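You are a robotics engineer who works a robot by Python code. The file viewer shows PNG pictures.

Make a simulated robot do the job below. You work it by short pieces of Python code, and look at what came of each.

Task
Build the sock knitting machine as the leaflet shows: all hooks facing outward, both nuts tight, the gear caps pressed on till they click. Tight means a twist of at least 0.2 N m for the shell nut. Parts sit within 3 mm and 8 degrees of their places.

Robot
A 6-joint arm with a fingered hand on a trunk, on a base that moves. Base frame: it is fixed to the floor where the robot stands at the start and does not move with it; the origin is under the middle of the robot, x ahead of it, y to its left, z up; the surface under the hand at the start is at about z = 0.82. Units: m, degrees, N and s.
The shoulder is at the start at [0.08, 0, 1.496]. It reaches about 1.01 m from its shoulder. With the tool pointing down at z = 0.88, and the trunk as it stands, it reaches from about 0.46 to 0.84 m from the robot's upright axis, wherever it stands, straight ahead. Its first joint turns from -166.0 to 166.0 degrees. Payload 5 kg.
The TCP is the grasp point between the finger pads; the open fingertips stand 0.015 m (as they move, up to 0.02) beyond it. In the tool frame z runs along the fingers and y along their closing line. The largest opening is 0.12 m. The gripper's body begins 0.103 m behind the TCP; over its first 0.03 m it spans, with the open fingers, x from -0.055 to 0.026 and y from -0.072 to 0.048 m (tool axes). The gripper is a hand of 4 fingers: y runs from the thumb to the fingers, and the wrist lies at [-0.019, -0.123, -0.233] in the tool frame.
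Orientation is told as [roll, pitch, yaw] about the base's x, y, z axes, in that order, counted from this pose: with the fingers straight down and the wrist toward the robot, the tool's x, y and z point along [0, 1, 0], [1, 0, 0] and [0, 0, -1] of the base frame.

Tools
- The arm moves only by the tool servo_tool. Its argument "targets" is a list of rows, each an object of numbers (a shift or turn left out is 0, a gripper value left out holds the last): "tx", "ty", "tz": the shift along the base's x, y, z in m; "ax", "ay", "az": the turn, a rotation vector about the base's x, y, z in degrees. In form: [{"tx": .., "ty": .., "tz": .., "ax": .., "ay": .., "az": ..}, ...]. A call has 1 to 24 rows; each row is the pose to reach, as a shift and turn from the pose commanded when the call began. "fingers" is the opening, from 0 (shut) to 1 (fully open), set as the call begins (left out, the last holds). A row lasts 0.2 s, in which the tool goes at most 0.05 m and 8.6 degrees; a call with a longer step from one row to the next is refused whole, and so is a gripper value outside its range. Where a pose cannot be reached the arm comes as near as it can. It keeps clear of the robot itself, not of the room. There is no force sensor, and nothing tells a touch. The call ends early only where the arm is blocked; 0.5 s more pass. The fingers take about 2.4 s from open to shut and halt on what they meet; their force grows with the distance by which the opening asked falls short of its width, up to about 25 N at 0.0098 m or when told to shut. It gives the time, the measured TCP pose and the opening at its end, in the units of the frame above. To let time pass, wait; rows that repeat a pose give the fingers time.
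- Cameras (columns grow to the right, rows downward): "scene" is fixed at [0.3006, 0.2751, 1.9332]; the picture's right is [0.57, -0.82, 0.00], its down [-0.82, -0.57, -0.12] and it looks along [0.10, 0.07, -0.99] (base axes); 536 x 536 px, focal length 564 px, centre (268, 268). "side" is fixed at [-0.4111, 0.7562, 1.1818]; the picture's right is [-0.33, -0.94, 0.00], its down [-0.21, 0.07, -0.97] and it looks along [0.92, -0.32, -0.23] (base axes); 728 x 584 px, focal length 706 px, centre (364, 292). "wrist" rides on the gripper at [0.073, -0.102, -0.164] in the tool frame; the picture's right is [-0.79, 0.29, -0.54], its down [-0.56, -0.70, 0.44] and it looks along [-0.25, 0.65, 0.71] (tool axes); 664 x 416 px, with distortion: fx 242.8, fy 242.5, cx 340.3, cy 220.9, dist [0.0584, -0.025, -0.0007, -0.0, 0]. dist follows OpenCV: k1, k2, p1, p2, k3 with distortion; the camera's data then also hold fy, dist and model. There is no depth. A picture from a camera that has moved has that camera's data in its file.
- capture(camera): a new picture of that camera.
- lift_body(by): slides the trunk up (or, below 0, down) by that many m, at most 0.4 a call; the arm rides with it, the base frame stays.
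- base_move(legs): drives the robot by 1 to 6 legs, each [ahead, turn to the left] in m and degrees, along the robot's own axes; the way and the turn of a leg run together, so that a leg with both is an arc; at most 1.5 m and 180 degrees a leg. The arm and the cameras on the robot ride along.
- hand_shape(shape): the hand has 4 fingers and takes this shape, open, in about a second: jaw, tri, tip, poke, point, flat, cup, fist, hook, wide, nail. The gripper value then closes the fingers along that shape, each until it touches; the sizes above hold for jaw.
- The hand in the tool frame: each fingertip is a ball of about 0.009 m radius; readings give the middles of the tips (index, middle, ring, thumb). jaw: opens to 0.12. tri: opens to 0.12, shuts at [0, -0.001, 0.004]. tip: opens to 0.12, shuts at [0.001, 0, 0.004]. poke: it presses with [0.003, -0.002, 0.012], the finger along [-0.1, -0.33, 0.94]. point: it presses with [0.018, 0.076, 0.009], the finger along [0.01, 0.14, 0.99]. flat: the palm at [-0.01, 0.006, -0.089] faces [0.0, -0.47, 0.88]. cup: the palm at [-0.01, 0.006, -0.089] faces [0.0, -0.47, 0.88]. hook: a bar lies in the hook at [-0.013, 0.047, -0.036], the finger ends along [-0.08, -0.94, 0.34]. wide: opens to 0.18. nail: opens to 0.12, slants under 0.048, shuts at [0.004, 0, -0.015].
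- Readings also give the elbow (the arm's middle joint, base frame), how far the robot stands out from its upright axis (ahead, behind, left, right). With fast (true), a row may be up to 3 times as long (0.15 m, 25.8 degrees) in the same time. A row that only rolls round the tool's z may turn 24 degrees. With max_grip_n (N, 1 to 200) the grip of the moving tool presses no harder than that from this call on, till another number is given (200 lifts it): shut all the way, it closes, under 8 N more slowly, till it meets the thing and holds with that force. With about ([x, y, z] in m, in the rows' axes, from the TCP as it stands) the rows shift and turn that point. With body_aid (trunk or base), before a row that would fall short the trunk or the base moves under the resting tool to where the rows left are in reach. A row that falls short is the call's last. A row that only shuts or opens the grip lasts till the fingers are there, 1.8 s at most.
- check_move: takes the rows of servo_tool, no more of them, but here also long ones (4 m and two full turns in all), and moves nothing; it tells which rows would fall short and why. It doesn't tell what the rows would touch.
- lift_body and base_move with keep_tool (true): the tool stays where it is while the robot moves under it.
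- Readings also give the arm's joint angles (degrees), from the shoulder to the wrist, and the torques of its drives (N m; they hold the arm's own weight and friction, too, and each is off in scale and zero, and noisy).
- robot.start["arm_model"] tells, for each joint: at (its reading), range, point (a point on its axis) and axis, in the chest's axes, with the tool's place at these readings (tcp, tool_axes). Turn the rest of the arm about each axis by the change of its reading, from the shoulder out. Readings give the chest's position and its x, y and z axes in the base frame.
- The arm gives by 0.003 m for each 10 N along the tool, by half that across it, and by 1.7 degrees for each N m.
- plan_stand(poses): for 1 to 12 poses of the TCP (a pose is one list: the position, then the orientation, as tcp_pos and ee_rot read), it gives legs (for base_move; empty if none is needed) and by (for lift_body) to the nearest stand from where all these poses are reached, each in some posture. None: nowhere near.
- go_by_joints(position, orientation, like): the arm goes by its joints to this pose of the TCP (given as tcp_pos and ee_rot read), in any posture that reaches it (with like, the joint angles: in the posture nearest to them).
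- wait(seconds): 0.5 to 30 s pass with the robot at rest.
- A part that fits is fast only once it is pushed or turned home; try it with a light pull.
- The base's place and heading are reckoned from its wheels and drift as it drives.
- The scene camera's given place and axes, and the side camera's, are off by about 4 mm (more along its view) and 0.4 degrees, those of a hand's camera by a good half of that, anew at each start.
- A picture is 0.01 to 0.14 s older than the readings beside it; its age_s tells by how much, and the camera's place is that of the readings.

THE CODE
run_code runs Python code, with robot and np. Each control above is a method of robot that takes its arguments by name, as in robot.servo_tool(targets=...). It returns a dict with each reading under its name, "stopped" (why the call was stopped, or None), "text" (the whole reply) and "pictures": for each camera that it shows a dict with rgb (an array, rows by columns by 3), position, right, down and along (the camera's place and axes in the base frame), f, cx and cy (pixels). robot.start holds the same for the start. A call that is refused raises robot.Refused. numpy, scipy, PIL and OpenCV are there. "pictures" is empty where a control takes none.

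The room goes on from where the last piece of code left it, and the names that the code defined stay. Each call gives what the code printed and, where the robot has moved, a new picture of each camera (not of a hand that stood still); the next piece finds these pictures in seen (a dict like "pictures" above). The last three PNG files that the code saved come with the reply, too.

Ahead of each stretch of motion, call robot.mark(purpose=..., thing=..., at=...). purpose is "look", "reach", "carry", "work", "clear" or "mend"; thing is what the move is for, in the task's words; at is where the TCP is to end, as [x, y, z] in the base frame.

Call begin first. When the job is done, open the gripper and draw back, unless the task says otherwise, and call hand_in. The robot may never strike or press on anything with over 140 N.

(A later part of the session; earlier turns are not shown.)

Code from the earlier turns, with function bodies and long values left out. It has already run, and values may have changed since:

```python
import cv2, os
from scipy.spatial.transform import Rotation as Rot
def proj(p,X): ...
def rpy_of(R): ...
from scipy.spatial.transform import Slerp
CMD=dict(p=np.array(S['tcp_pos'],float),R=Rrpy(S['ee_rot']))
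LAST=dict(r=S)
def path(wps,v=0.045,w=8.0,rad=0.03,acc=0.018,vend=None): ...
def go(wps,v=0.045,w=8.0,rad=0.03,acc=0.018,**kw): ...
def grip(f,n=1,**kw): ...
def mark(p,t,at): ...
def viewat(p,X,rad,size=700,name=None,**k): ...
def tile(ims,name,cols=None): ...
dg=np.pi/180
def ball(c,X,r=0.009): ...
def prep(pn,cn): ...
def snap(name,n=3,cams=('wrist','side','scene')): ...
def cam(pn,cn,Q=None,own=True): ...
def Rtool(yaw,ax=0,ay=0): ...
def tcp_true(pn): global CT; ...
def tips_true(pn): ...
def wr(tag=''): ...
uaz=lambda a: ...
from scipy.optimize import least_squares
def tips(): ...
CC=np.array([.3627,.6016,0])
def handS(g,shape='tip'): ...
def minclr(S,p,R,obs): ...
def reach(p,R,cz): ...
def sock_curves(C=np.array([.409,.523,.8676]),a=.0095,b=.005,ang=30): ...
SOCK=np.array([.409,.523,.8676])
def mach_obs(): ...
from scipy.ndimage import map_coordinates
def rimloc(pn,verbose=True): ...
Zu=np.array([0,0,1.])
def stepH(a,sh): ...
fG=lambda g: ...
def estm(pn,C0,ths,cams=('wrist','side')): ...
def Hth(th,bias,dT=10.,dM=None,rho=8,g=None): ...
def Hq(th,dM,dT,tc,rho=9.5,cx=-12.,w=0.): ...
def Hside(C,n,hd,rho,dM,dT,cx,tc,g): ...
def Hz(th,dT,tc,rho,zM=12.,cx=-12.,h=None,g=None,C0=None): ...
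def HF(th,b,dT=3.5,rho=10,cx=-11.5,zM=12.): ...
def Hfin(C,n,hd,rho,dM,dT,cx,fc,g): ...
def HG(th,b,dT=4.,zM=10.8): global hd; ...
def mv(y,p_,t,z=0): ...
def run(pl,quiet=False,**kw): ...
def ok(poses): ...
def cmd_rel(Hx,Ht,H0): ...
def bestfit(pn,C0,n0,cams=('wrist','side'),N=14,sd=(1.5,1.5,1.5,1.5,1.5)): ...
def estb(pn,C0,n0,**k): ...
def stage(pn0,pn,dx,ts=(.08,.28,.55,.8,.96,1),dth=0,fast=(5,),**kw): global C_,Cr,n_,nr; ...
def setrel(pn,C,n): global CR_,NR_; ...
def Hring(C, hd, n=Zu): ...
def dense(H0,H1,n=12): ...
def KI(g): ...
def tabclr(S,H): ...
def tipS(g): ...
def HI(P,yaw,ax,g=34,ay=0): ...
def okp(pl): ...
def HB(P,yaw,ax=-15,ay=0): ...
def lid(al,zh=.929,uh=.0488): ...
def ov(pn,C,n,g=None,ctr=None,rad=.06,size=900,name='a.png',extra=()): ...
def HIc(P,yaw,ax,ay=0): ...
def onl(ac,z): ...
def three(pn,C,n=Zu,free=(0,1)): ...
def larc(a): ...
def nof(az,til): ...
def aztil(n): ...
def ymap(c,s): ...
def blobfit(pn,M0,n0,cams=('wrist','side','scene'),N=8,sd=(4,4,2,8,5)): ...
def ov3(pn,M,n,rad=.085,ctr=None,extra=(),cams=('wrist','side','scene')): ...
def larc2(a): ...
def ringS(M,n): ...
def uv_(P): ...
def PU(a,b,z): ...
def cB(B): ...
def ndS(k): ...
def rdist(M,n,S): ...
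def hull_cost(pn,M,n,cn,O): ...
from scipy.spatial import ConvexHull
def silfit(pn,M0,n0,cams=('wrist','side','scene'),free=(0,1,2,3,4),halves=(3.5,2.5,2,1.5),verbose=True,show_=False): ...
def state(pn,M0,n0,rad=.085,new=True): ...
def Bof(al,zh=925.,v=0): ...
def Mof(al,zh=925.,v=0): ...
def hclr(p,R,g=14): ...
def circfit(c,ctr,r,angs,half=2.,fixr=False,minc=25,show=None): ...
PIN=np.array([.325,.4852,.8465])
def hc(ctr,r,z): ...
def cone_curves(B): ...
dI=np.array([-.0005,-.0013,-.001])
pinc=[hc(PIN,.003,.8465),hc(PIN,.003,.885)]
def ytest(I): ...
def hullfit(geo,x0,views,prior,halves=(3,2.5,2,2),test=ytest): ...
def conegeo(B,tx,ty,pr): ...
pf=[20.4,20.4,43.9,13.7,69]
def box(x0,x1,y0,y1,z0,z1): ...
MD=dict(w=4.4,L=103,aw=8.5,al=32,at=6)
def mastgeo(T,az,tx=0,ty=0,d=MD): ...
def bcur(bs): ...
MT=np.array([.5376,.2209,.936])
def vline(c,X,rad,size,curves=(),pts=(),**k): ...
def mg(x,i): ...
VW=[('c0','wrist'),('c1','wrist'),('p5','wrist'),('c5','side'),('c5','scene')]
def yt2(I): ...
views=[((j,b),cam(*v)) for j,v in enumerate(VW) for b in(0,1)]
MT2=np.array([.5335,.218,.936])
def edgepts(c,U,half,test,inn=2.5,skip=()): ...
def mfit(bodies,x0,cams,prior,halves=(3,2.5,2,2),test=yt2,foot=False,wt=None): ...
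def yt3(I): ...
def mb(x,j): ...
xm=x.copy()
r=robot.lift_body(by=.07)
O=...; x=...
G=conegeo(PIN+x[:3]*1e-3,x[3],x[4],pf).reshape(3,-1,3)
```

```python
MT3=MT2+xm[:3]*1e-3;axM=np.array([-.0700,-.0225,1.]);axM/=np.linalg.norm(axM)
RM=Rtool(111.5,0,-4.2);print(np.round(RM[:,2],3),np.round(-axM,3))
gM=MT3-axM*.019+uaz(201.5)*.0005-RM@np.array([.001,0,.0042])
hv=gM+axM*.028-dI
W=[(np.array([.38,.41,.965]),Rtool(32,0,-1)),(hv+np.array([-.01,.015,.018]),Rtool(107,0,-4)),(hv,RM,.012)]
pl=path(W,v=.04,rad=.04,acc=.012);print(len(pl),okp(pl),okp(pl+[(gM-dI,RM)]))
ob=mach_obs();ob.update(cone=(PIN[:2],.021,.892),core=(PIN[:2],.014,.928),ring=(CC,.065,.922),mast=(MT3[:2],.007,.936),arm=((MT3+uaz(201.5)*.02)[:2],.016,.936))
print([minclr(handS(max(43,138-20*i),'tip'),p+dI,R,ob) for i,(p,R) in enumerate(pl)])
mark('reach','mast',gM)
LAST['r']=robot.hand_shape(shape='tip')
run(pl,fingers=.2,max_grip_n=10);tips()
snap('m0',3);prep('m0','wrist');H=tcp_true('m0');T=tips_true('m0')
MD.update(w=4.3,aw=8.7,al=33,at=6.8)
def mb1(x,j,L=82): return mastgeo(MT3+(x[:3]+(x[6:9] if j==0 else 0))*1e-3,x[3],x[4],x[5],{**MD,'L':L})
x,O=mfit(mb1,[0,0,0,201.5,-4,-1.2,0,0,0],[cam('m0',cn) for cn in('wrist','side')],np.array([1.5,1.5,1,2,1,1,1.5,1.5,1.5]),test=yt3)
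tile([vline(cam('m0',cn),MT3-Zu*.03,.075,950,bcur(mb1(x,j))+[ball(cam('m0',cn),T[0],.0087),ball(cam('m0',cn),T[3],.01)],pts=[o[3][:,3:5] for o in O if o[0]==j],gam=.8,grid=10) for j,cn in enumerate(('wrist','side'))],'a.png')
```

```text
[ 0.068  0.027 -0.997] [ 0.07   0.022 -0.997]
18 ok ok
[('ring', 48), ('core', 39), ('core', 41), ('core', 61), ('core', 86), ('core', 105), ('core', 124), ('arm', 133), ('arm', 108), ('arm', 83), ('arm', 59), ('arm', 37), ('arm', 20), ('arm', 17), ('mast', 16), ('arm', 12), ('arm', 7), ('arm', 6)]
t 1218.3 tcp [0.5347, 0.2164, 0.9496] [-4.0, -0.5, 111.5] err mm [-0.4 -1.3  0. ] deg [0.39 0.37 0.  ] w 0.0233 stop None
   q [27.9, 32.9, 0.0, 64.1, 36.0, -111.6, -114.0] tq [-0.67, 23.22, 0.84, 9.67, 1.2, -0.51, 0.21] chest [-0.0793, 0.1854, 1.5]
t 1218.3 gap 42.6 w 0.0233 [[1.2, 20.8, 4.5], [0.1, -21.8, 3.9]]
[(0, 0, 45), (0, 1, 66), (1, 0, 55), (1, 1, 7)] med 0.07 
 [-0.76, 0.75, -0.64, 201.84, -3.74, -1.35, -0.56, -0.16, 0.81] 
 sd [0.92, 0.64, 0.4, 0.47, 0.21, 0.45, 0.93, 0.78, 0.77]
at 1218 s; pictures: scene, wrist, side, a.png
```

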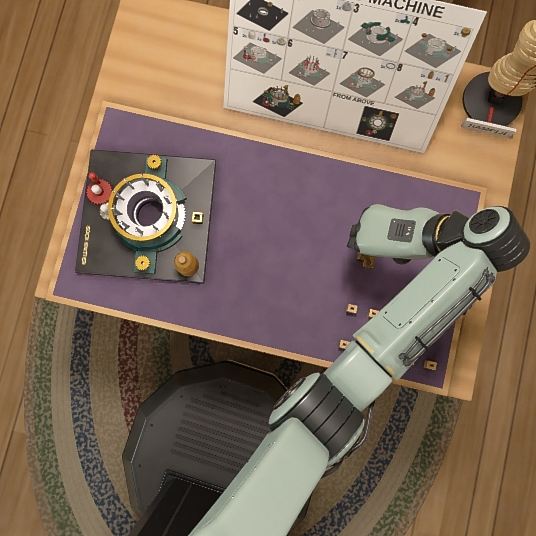

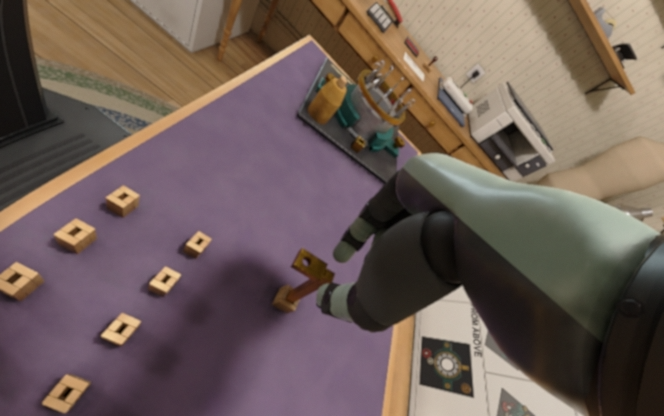

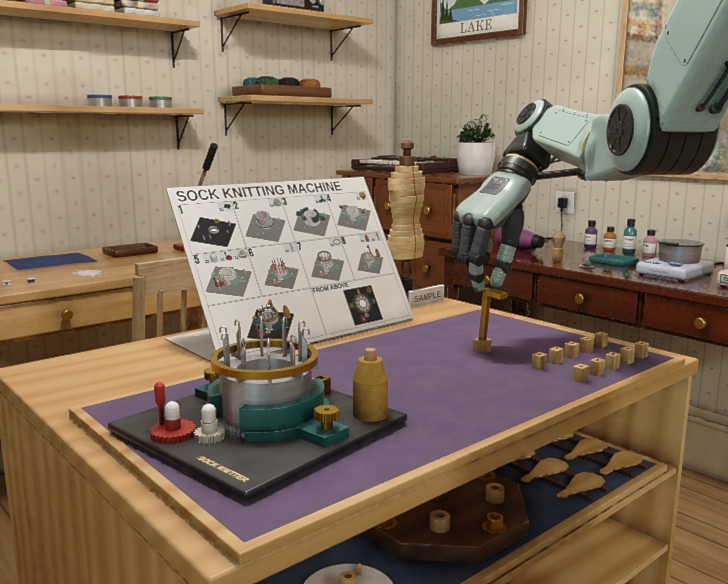

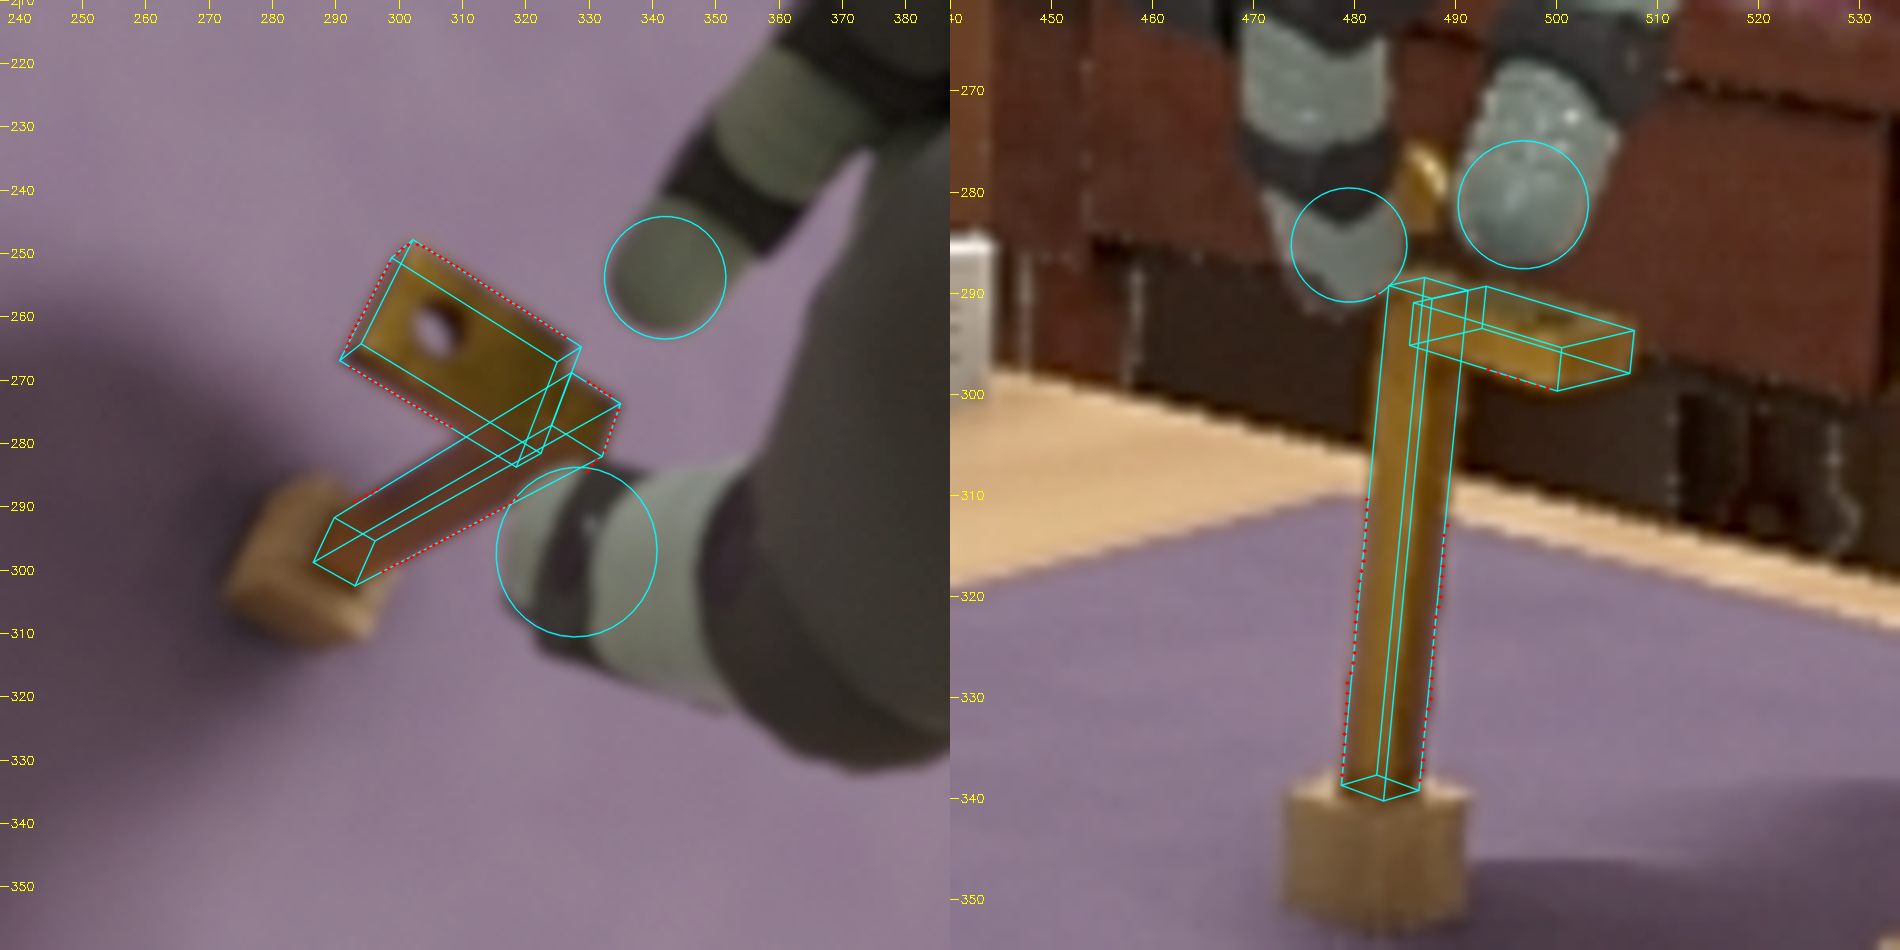

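```python
Tw=MT3+(x[:3]+x[6:9])*1e-3;axM=np.array([x[4]*dg,x[5]*dg,1.]);axM/=np.linalg.norm(axM)
print('top in tool',np.round((Tw-H[0])@H[1]*1e3,1),'axis',np.round(-axM@H[1]/dg,1))
tg=Tw-axM*.0185+uaz(201.8)*.0004;d=tg-(H[0]+H[1]@np.array([.001,-.0003,.0042]));print(np.round(d*1e3,1),np.round(d@H[1]*1e3,1))
go([(CMD['p']+d,RM)],v=.007,acc=.003,quiet=True)
snap('m1',3);prep('m1','wrist');H=tcp_true('m1');T=tips_true('m1')
x1,O=mfit(mb1,x,[cam('m1',cn) for cn in('wrist','side')],np.array([.5,.5,.5,.5,.3,.3,1.5,1.5,1.5]),test=yt3)
def inmast(P,x,j=0):
    R=Rot.from_rotvec([-x[5]*dg,x[4]*dg,0]).as_matrix()@Rot.from_rotvec([0,0,x[3]*dg]).as_matrix();return np.round((P-MT3-(x[:3]+(x[6:9] if j==0 else 0))*1e-3)@R*1e3,1)
print(inmast(T[[0,3]],x1))
def mshow(pn,x,O,ctr,rad=.075,L=82,extra=()):
    T=tips_true(pn);tile([vline(cam(pn,cn),ctr,rad,950,bcur(mb1(x,j,L))+list(extra)+[ball(cam(pn,cn),T[0],.0087),ball(cam(pn,cn),T[3],.01)],pts=[o[3][:,3:5] for o in O if o[0]==j],gam=.8,grid=10) for j,cn in enumerate(('wrist','side'))],'a.png')
mshow('m1',x1,O,MT3-Zu*.03,.06)
```

```text
top in tool [ 1.5  0.5 13.3] axis [ 0.  -0.7 57.3]
[  0.7   1.1 -27.6] [ 0.9  0.5 27.6]
[(0, 0, 49), (0, 1, 68), (1, 0, 74), (1, 1, 14)] med 0.11 
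 [-0.7, 0.62, -0.2, 202.12, -3.65, -1.43, -0.61, -0.28, -0.45] 
 sd [0.42, 0.29, 0.28, 0.32, 0.16, 0.21, 0.44, 0.5, 0.56]
[[  0.6 -21.  -18.7]
 [  0.1  21.7 -18.4]]
at 1220 s; pictures: scene, wrist, side, a.png
```

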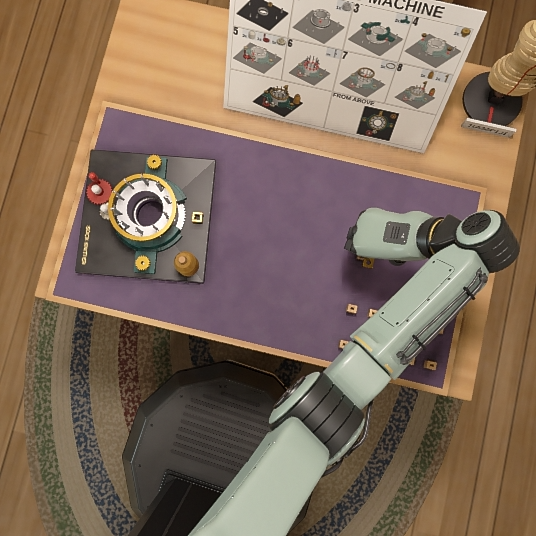

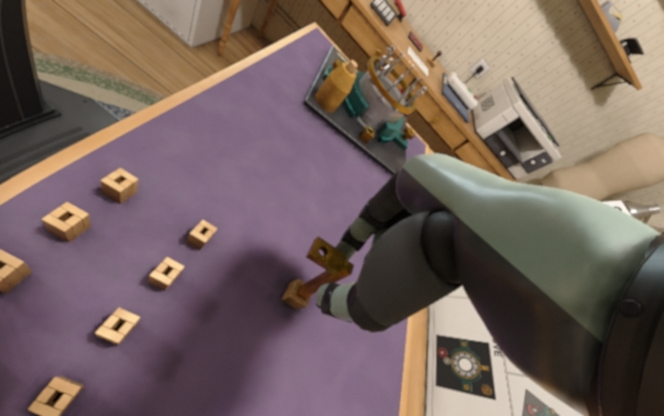

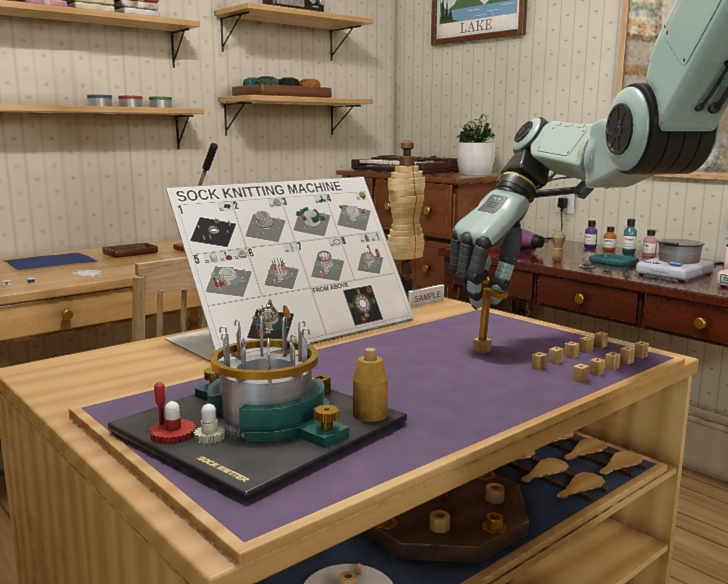

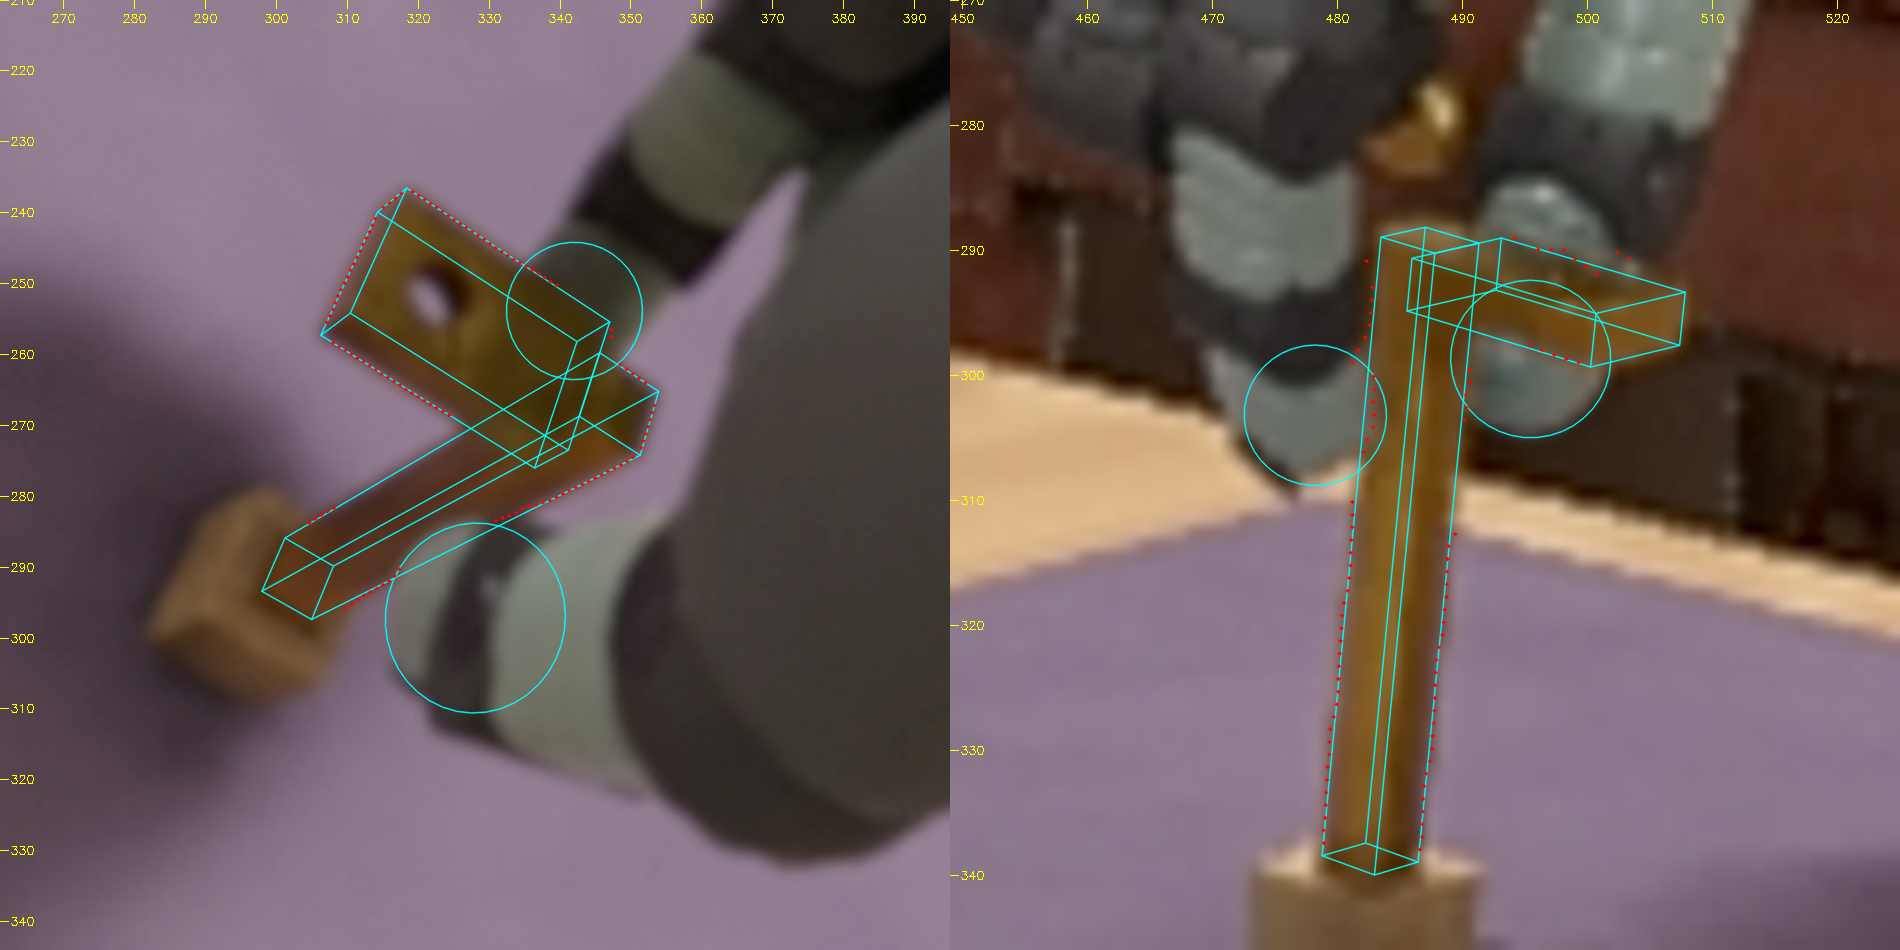

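```python
grip(0,1,max_grip_n=10,quiet=True);tips()
snap('m2',3);prep('m2','wrist');T=tips_true('m2')
x2,O=mfit(mb1,x1,[cam('m2',cn) for cn in('wrist','side')],np.array([1.5,1.5,.5,2,1,1,.7,.7,.7]),test=yt3);tm=inmast(T[[0,3]],x2);print(tm)
mshow('m2',x2,O,MT3-Zu*.03,.06)
if abs(tm[:,0]).max()<3 and LAST['r']['grip_width']>.004:
    mark('carry','mast',SOCK+Zu*.067)
    ax2=np.array([x2[4]*dg,x2[5]*dg,1.]);ax2/=np.linalg.norm(ax2)
    go([(CMD['p']+ax2*.027,RM)],v=.006,acc=.002,quiet=True);tips();wr()
    snap('m3',3);prep('m3','wrist');x0=x2.copy();x0[:3]+=ax2*27
    x3,O=mfit(lambda x,j:mb1(x,j,102),x0,[cam('m3',cn) for cn in('wrist','side')],np.array([3,3,3,4,5,5,.7,.7,.7]),test=yt3);print(inmast(tips_true('m3')[[0,3]],x3))
    import shutil;shutil.copy('a.png','b.png');mshow('m3',x3,O,MT3-Zu*.03,.08,102)
```

```text
t 1221.0 gap 24.1 w 0.0075 [[2.9, 12.0, 4.8], [-0.1, -11.9, 3.4]]
[(0, 0, 31), (0, 1, 65), (1, 0, 54), (1, 1, 10)] med 0.08 
 [-1.36, 2.31, -0.24, 202.17, -4.2, -0.52, -0.72, -0.02, -0.27] 
 sd [0.58, 0.48, 0.3, 0.48, 0.19, 0.42, 0.58, 0.54, 0.48]
[[  2.5 -10.5 -19.2]
 [ -0.1  13.5 -18.4]]
t 1222.5 gap 24.4 w 0.0077 [[2.7, 12.3, 4.8], [-0.1, -11.9, 3.4]]
 t 1222.5 yaw 112 F [-0.1 -0.2 -1. ] Tz -0.06 w 0.0077 [[2.7, 12.3, 4.8], [-0.1, -11.9, 3.4]] err [-0.5  0.5  1.3]
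[(0, 0, 49), (0, 1, 65), (1, 0, 44), (1, 1, 11)] med 0.11 
 [-2.85, 2.43, 27.29, 206.23, -5.94, 0.14, -0.48, 0.07, 0.44] 
 sd [0.66, 0.63, 0.35, 0.51, 0.14, 0.44, 0.65, 0.62, 0.51]
[[  1.6 -10.9 -18.5]
 [  0.8  13.5 -18.3]]
at 1223 s; pictures: scene, wrist, side, b.png, a.png
```

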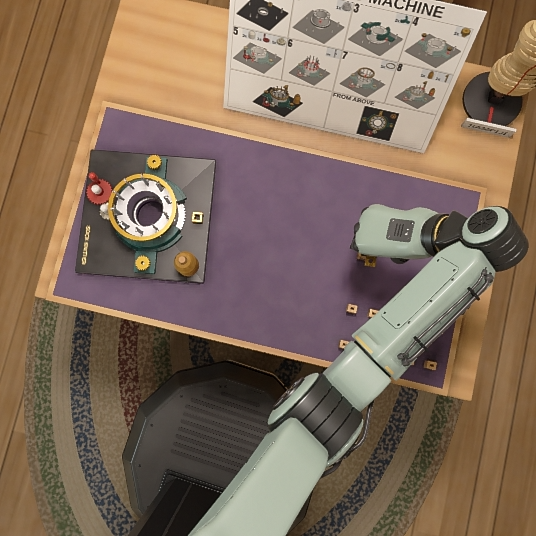

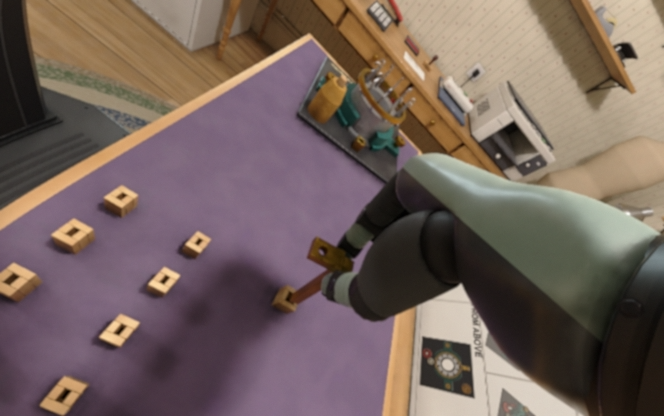

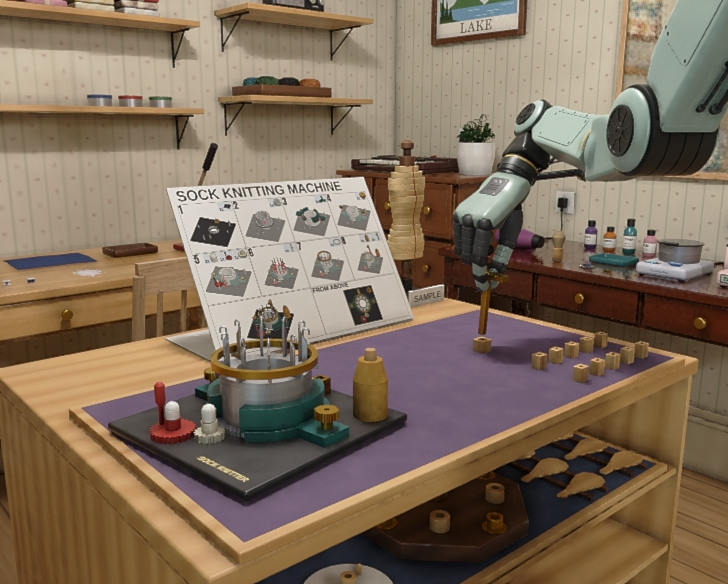

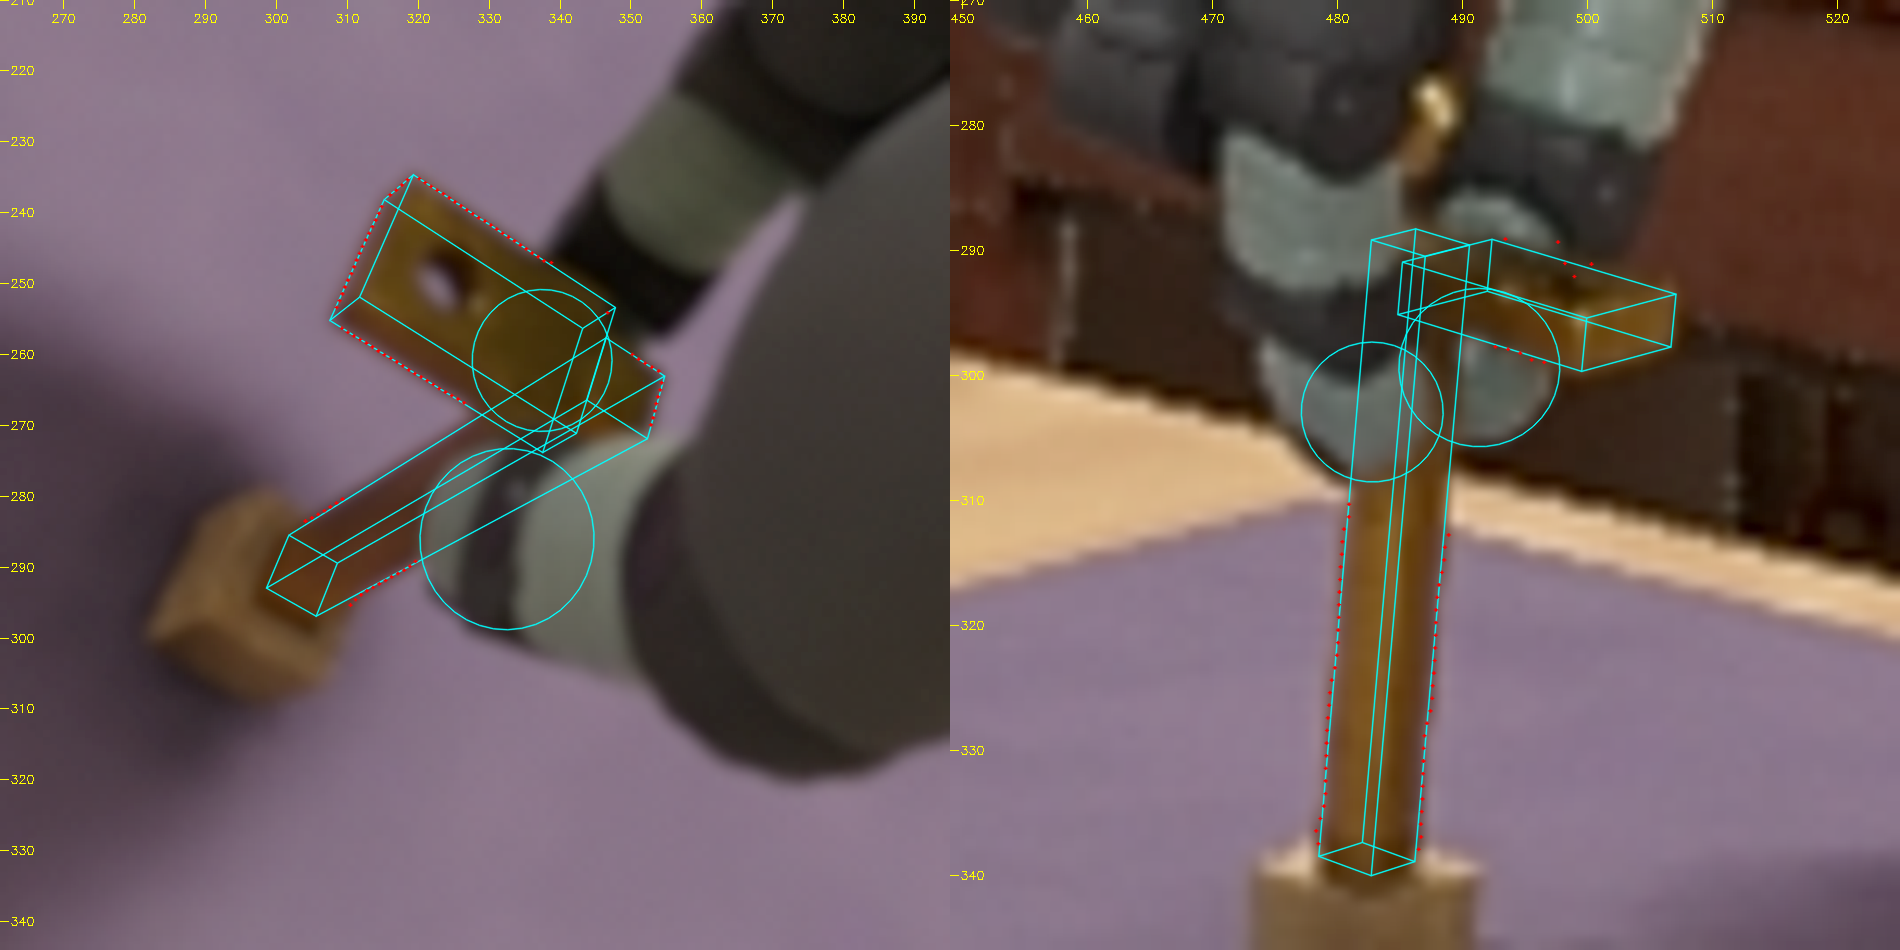

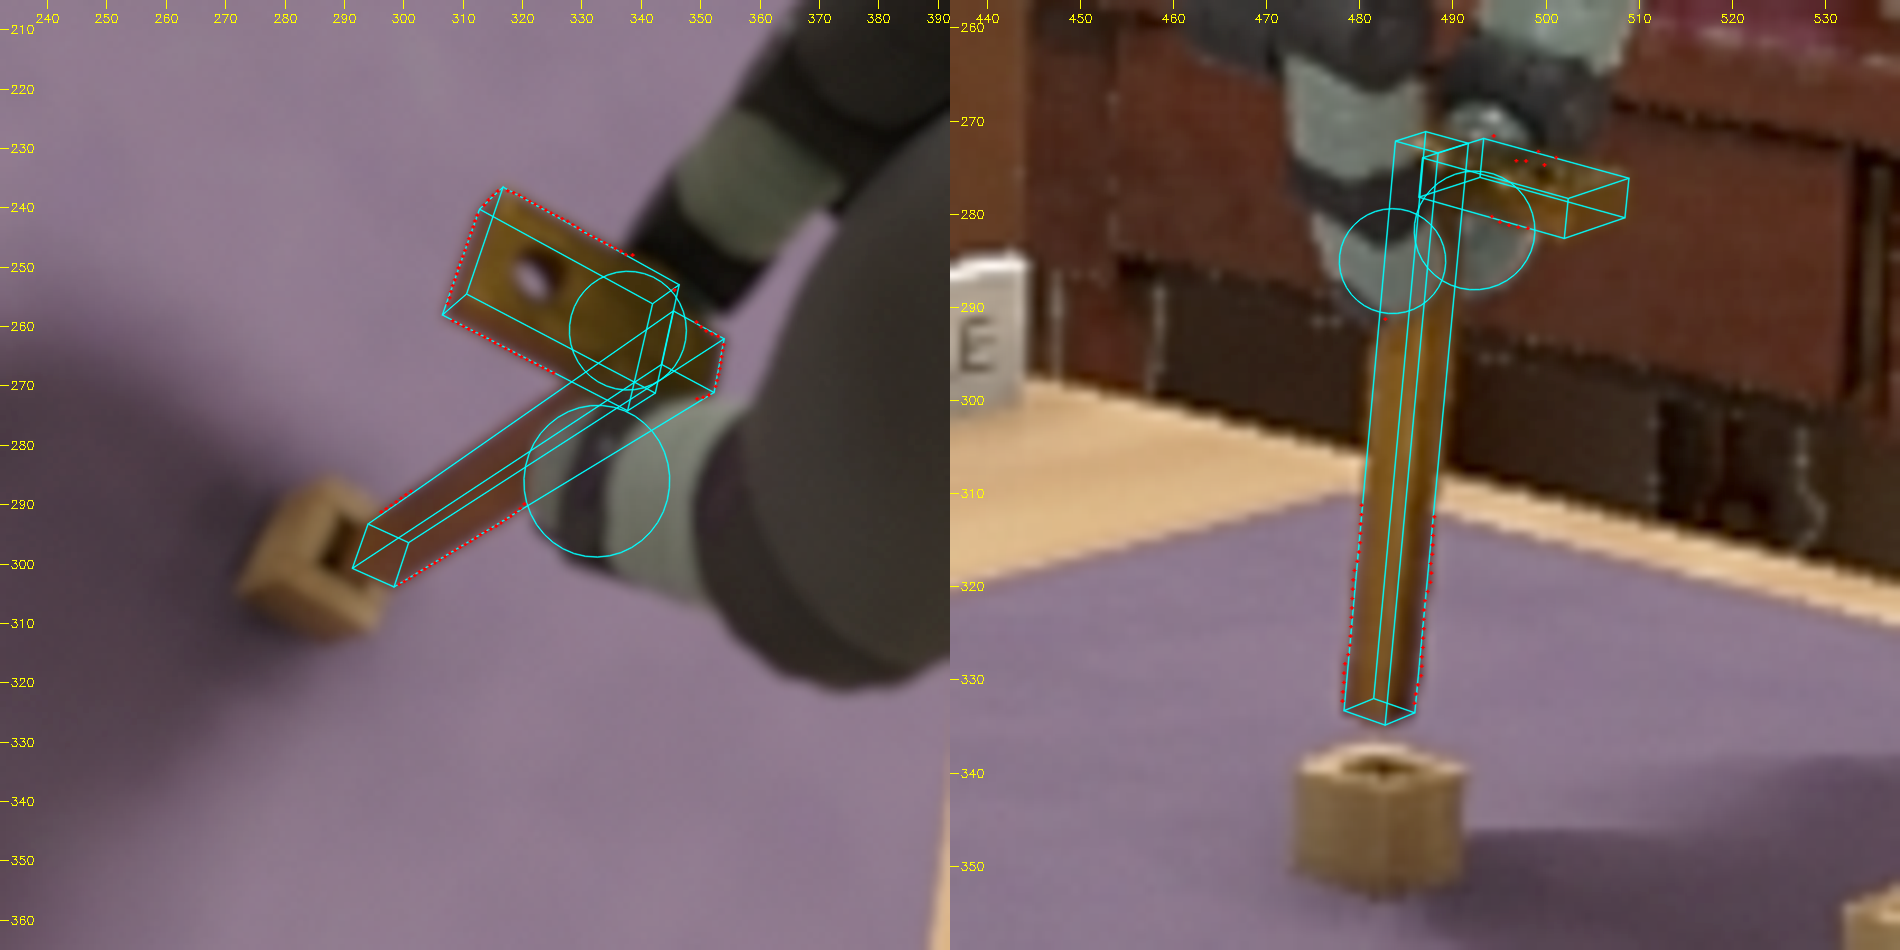

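```python
def mpose(x,j=0,L=102):
    R=Rot.from_rotvec([-x[5]*dg,x[4]*dg,0]).as_matrix()@Rot.from_rotvec([0,0,x[3]*dg]).as_matrix();return MT3+(x[:3]+(x[6:9] if j==0 else 0))*1e-3-R[:,2]*L*1e-3,R
H=tcp_true('m3');F3,R3=mpose(x3);kF=H[1].T@(F3-H[0]);kR=H[1].T@R3;print(np.round(kF*1e3,1),np.round(kR,3))
Rz120=Rot.from_rotvec([0,0,120*dg]).as_matrix();RS=Rz120@kR.T;print(rpy_of(RS))
dI=np.array([.0004,-.0013,-.001]);pS=SOCK+Zu*.007-RS@kF-dI
sl=Slerp([0,1],Rot.from_matrix([RM,RS]))
W=[(CMD['p']*.85+pS*.15+Zu*.018,sl(.17).as_matrix()),(pS+np.array([.012,-.028,.016]),sl(.95).as_matrix()),(pS,RS,.010)]
pl=path(W,v=.03,w=6.5,rad=.03,acc=.007);print(len(pl),okp(pl))
ob=mach_obs();ob.update(cone=(PIN[:2],.021,.892),core=(PIN[:2],.014,.928),ring=(CC,.065,.922));print([minclr(handS(25,'tip'),p+dI,R,ob) for p,R in pl[-6:]],minclr(handS(43,'tip'),pS+dI-Zu*.028,RS,ob))
mark('carry','mast',pS)
run(pl);tips()
snap('m4',4);rimloc('m4');H=tcp_true('m4')
def xof(F,R,L=102):
    T=F+R[:,2]*L*1e-3;return np.r_[(T-MT3)*1e3,np.degrees(np.arctan2(R[1,0],R[0,0]))%360,R[0,2]/dg,R[1,2]/dg,0,0,0]
x0=xof(H[0]+H[1]@kF,H[1]@kR)
x4,O=mfit(lambda x,j:mb1(x,j,102),x0,[cam('m4',cn) for cn in('wrist','side')],np.array([3,3,2,4,5,5,.5,.5,.5]),test=yt3,halves=(4,3,2.5,2,2),foot=True);print(inmast(tips_true('m4')[[0,3]],x4))
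print('foot-sock',np.round((mpose(x4)[0]-SOCK)*1e3,1),np.round((mpose(x4,1)[0]-SOCK)*1e3,1));mshow('m4',x4,O,SOCK+Zu*.05,.08,102,extra=sock_curves())
```

```text
[-1.9 -2.3 87.6] [[ 0.996 -0.086  0.025]
 [-0.087 -0.995  0.047]
 [ 0.021 -0.049 -0.999]]
[ 1.4194 -2.6822 25.0247]
20 ok
[('h8', 73), ('h7', 64), ('h7', 54), ('h7', 45), ('h7', 35), ('h7', 29)] ('ring', 18)
t 1226.9 tcp [0.4075, 0.5235, 0.9616] [1.4, -3.0, 25.3] err mm [ 0.4  0.2 -1.7] deg [ 0.12 -0.3   0.27] w 0.0086 stop None
   q [-20.6, 1.6, 0.0, 110.7, -7.4, -72.9, 12.7] tq [0.37, 14.11, 1.09, 11.53, -0.07, 1.41, 0.12] chest [-0.0796, 0.1858, 1.5]
t 1226.9 gap 24.4 w 0.0086 [[2.7, 12.3, 4.8], [-0.1, -11.9, 3.4]]
rim 86 [-0.76 -0.35 -0.23] 0.12 true-cmd [-0.1 -0.5 -1.8]
[(0, 0, 53), (0, 1, 62), (1, 0, 81), (1, 1, 28)] med 0.15 
 [-125.74, 308.61, 40.42, 121.24, 0.46, 1.83, -0.12, -0.61, -0.05] 
 sd [0.73, 0.24, 0.31, 0.59, 0.62, 0.15, 0.47, 0.21, 0.42]
[[  1.6 -10.5 -18. ]
 [  1.3  13.9 -18.6]]
foot-sock [-0.6 -1.8  6.2] [-0.5 -1.1  6.2]
at 1227 s; pictures: scene, wrist, side, a.png
```

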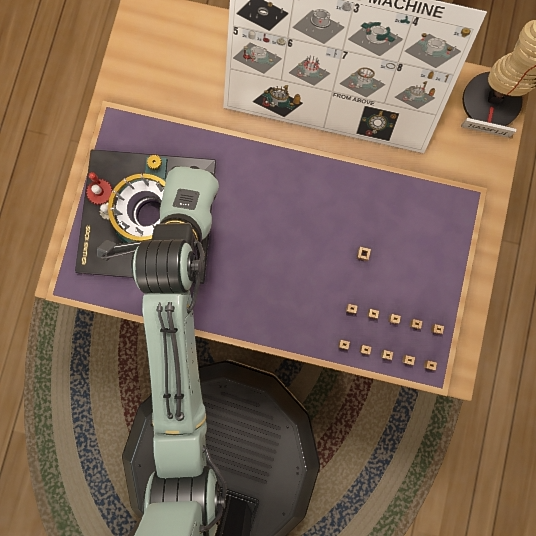

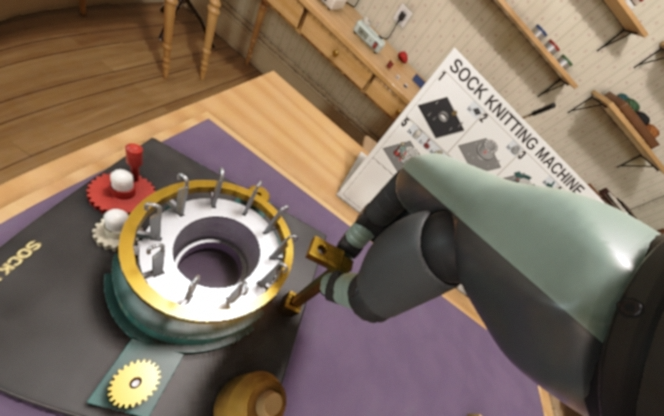

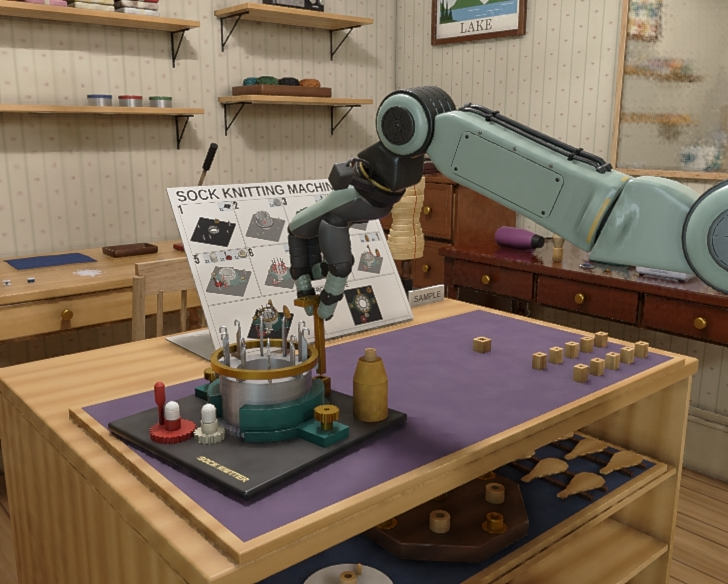

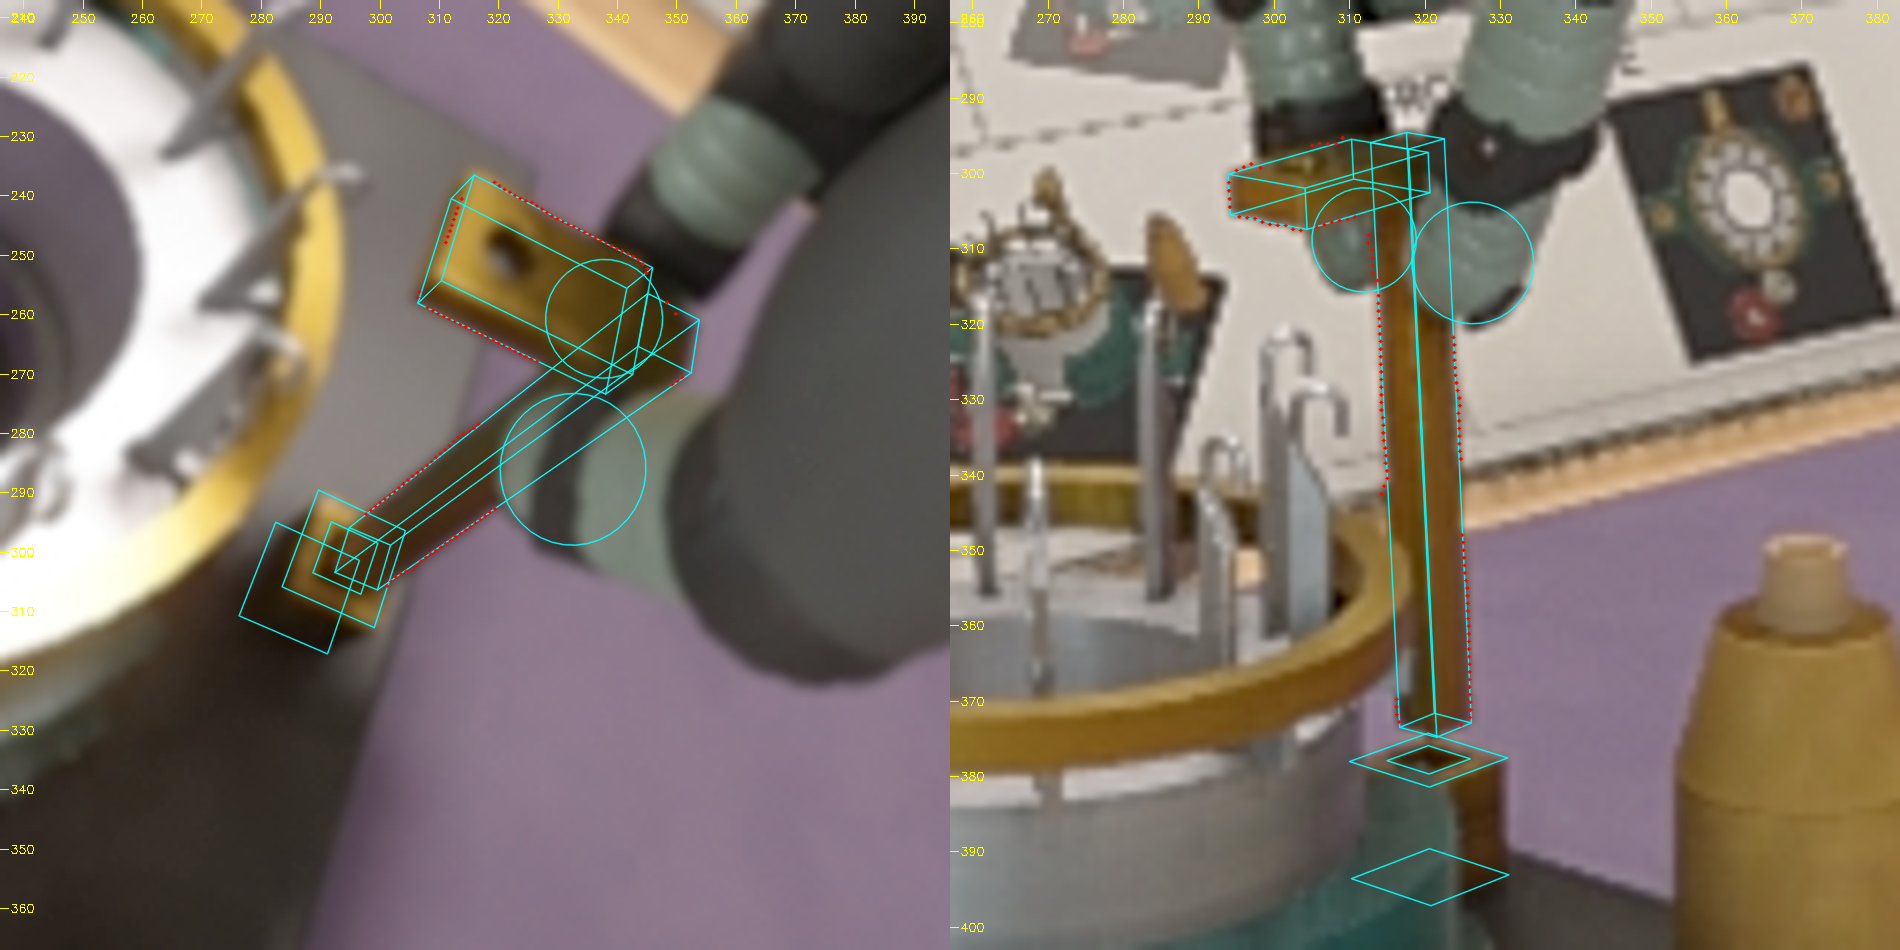

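```python
def footshow(pn,x,name='a.png'):
    ims=[]
    for cv in(0,1):
        for j,cn in enumerate(('wrist','side')):
            ims.append(vline(cam(pn,cn),SOCK+Zu*.003,.02,800,(bcur(mb1(x,j,102)[:1])+sock_curves()[:2]) if cv else [],gam=.55,grid=5))
    tile(ims,name,2)
footshow('m4',x4)
```

```text
at 1227 s; pictures: a.png
```

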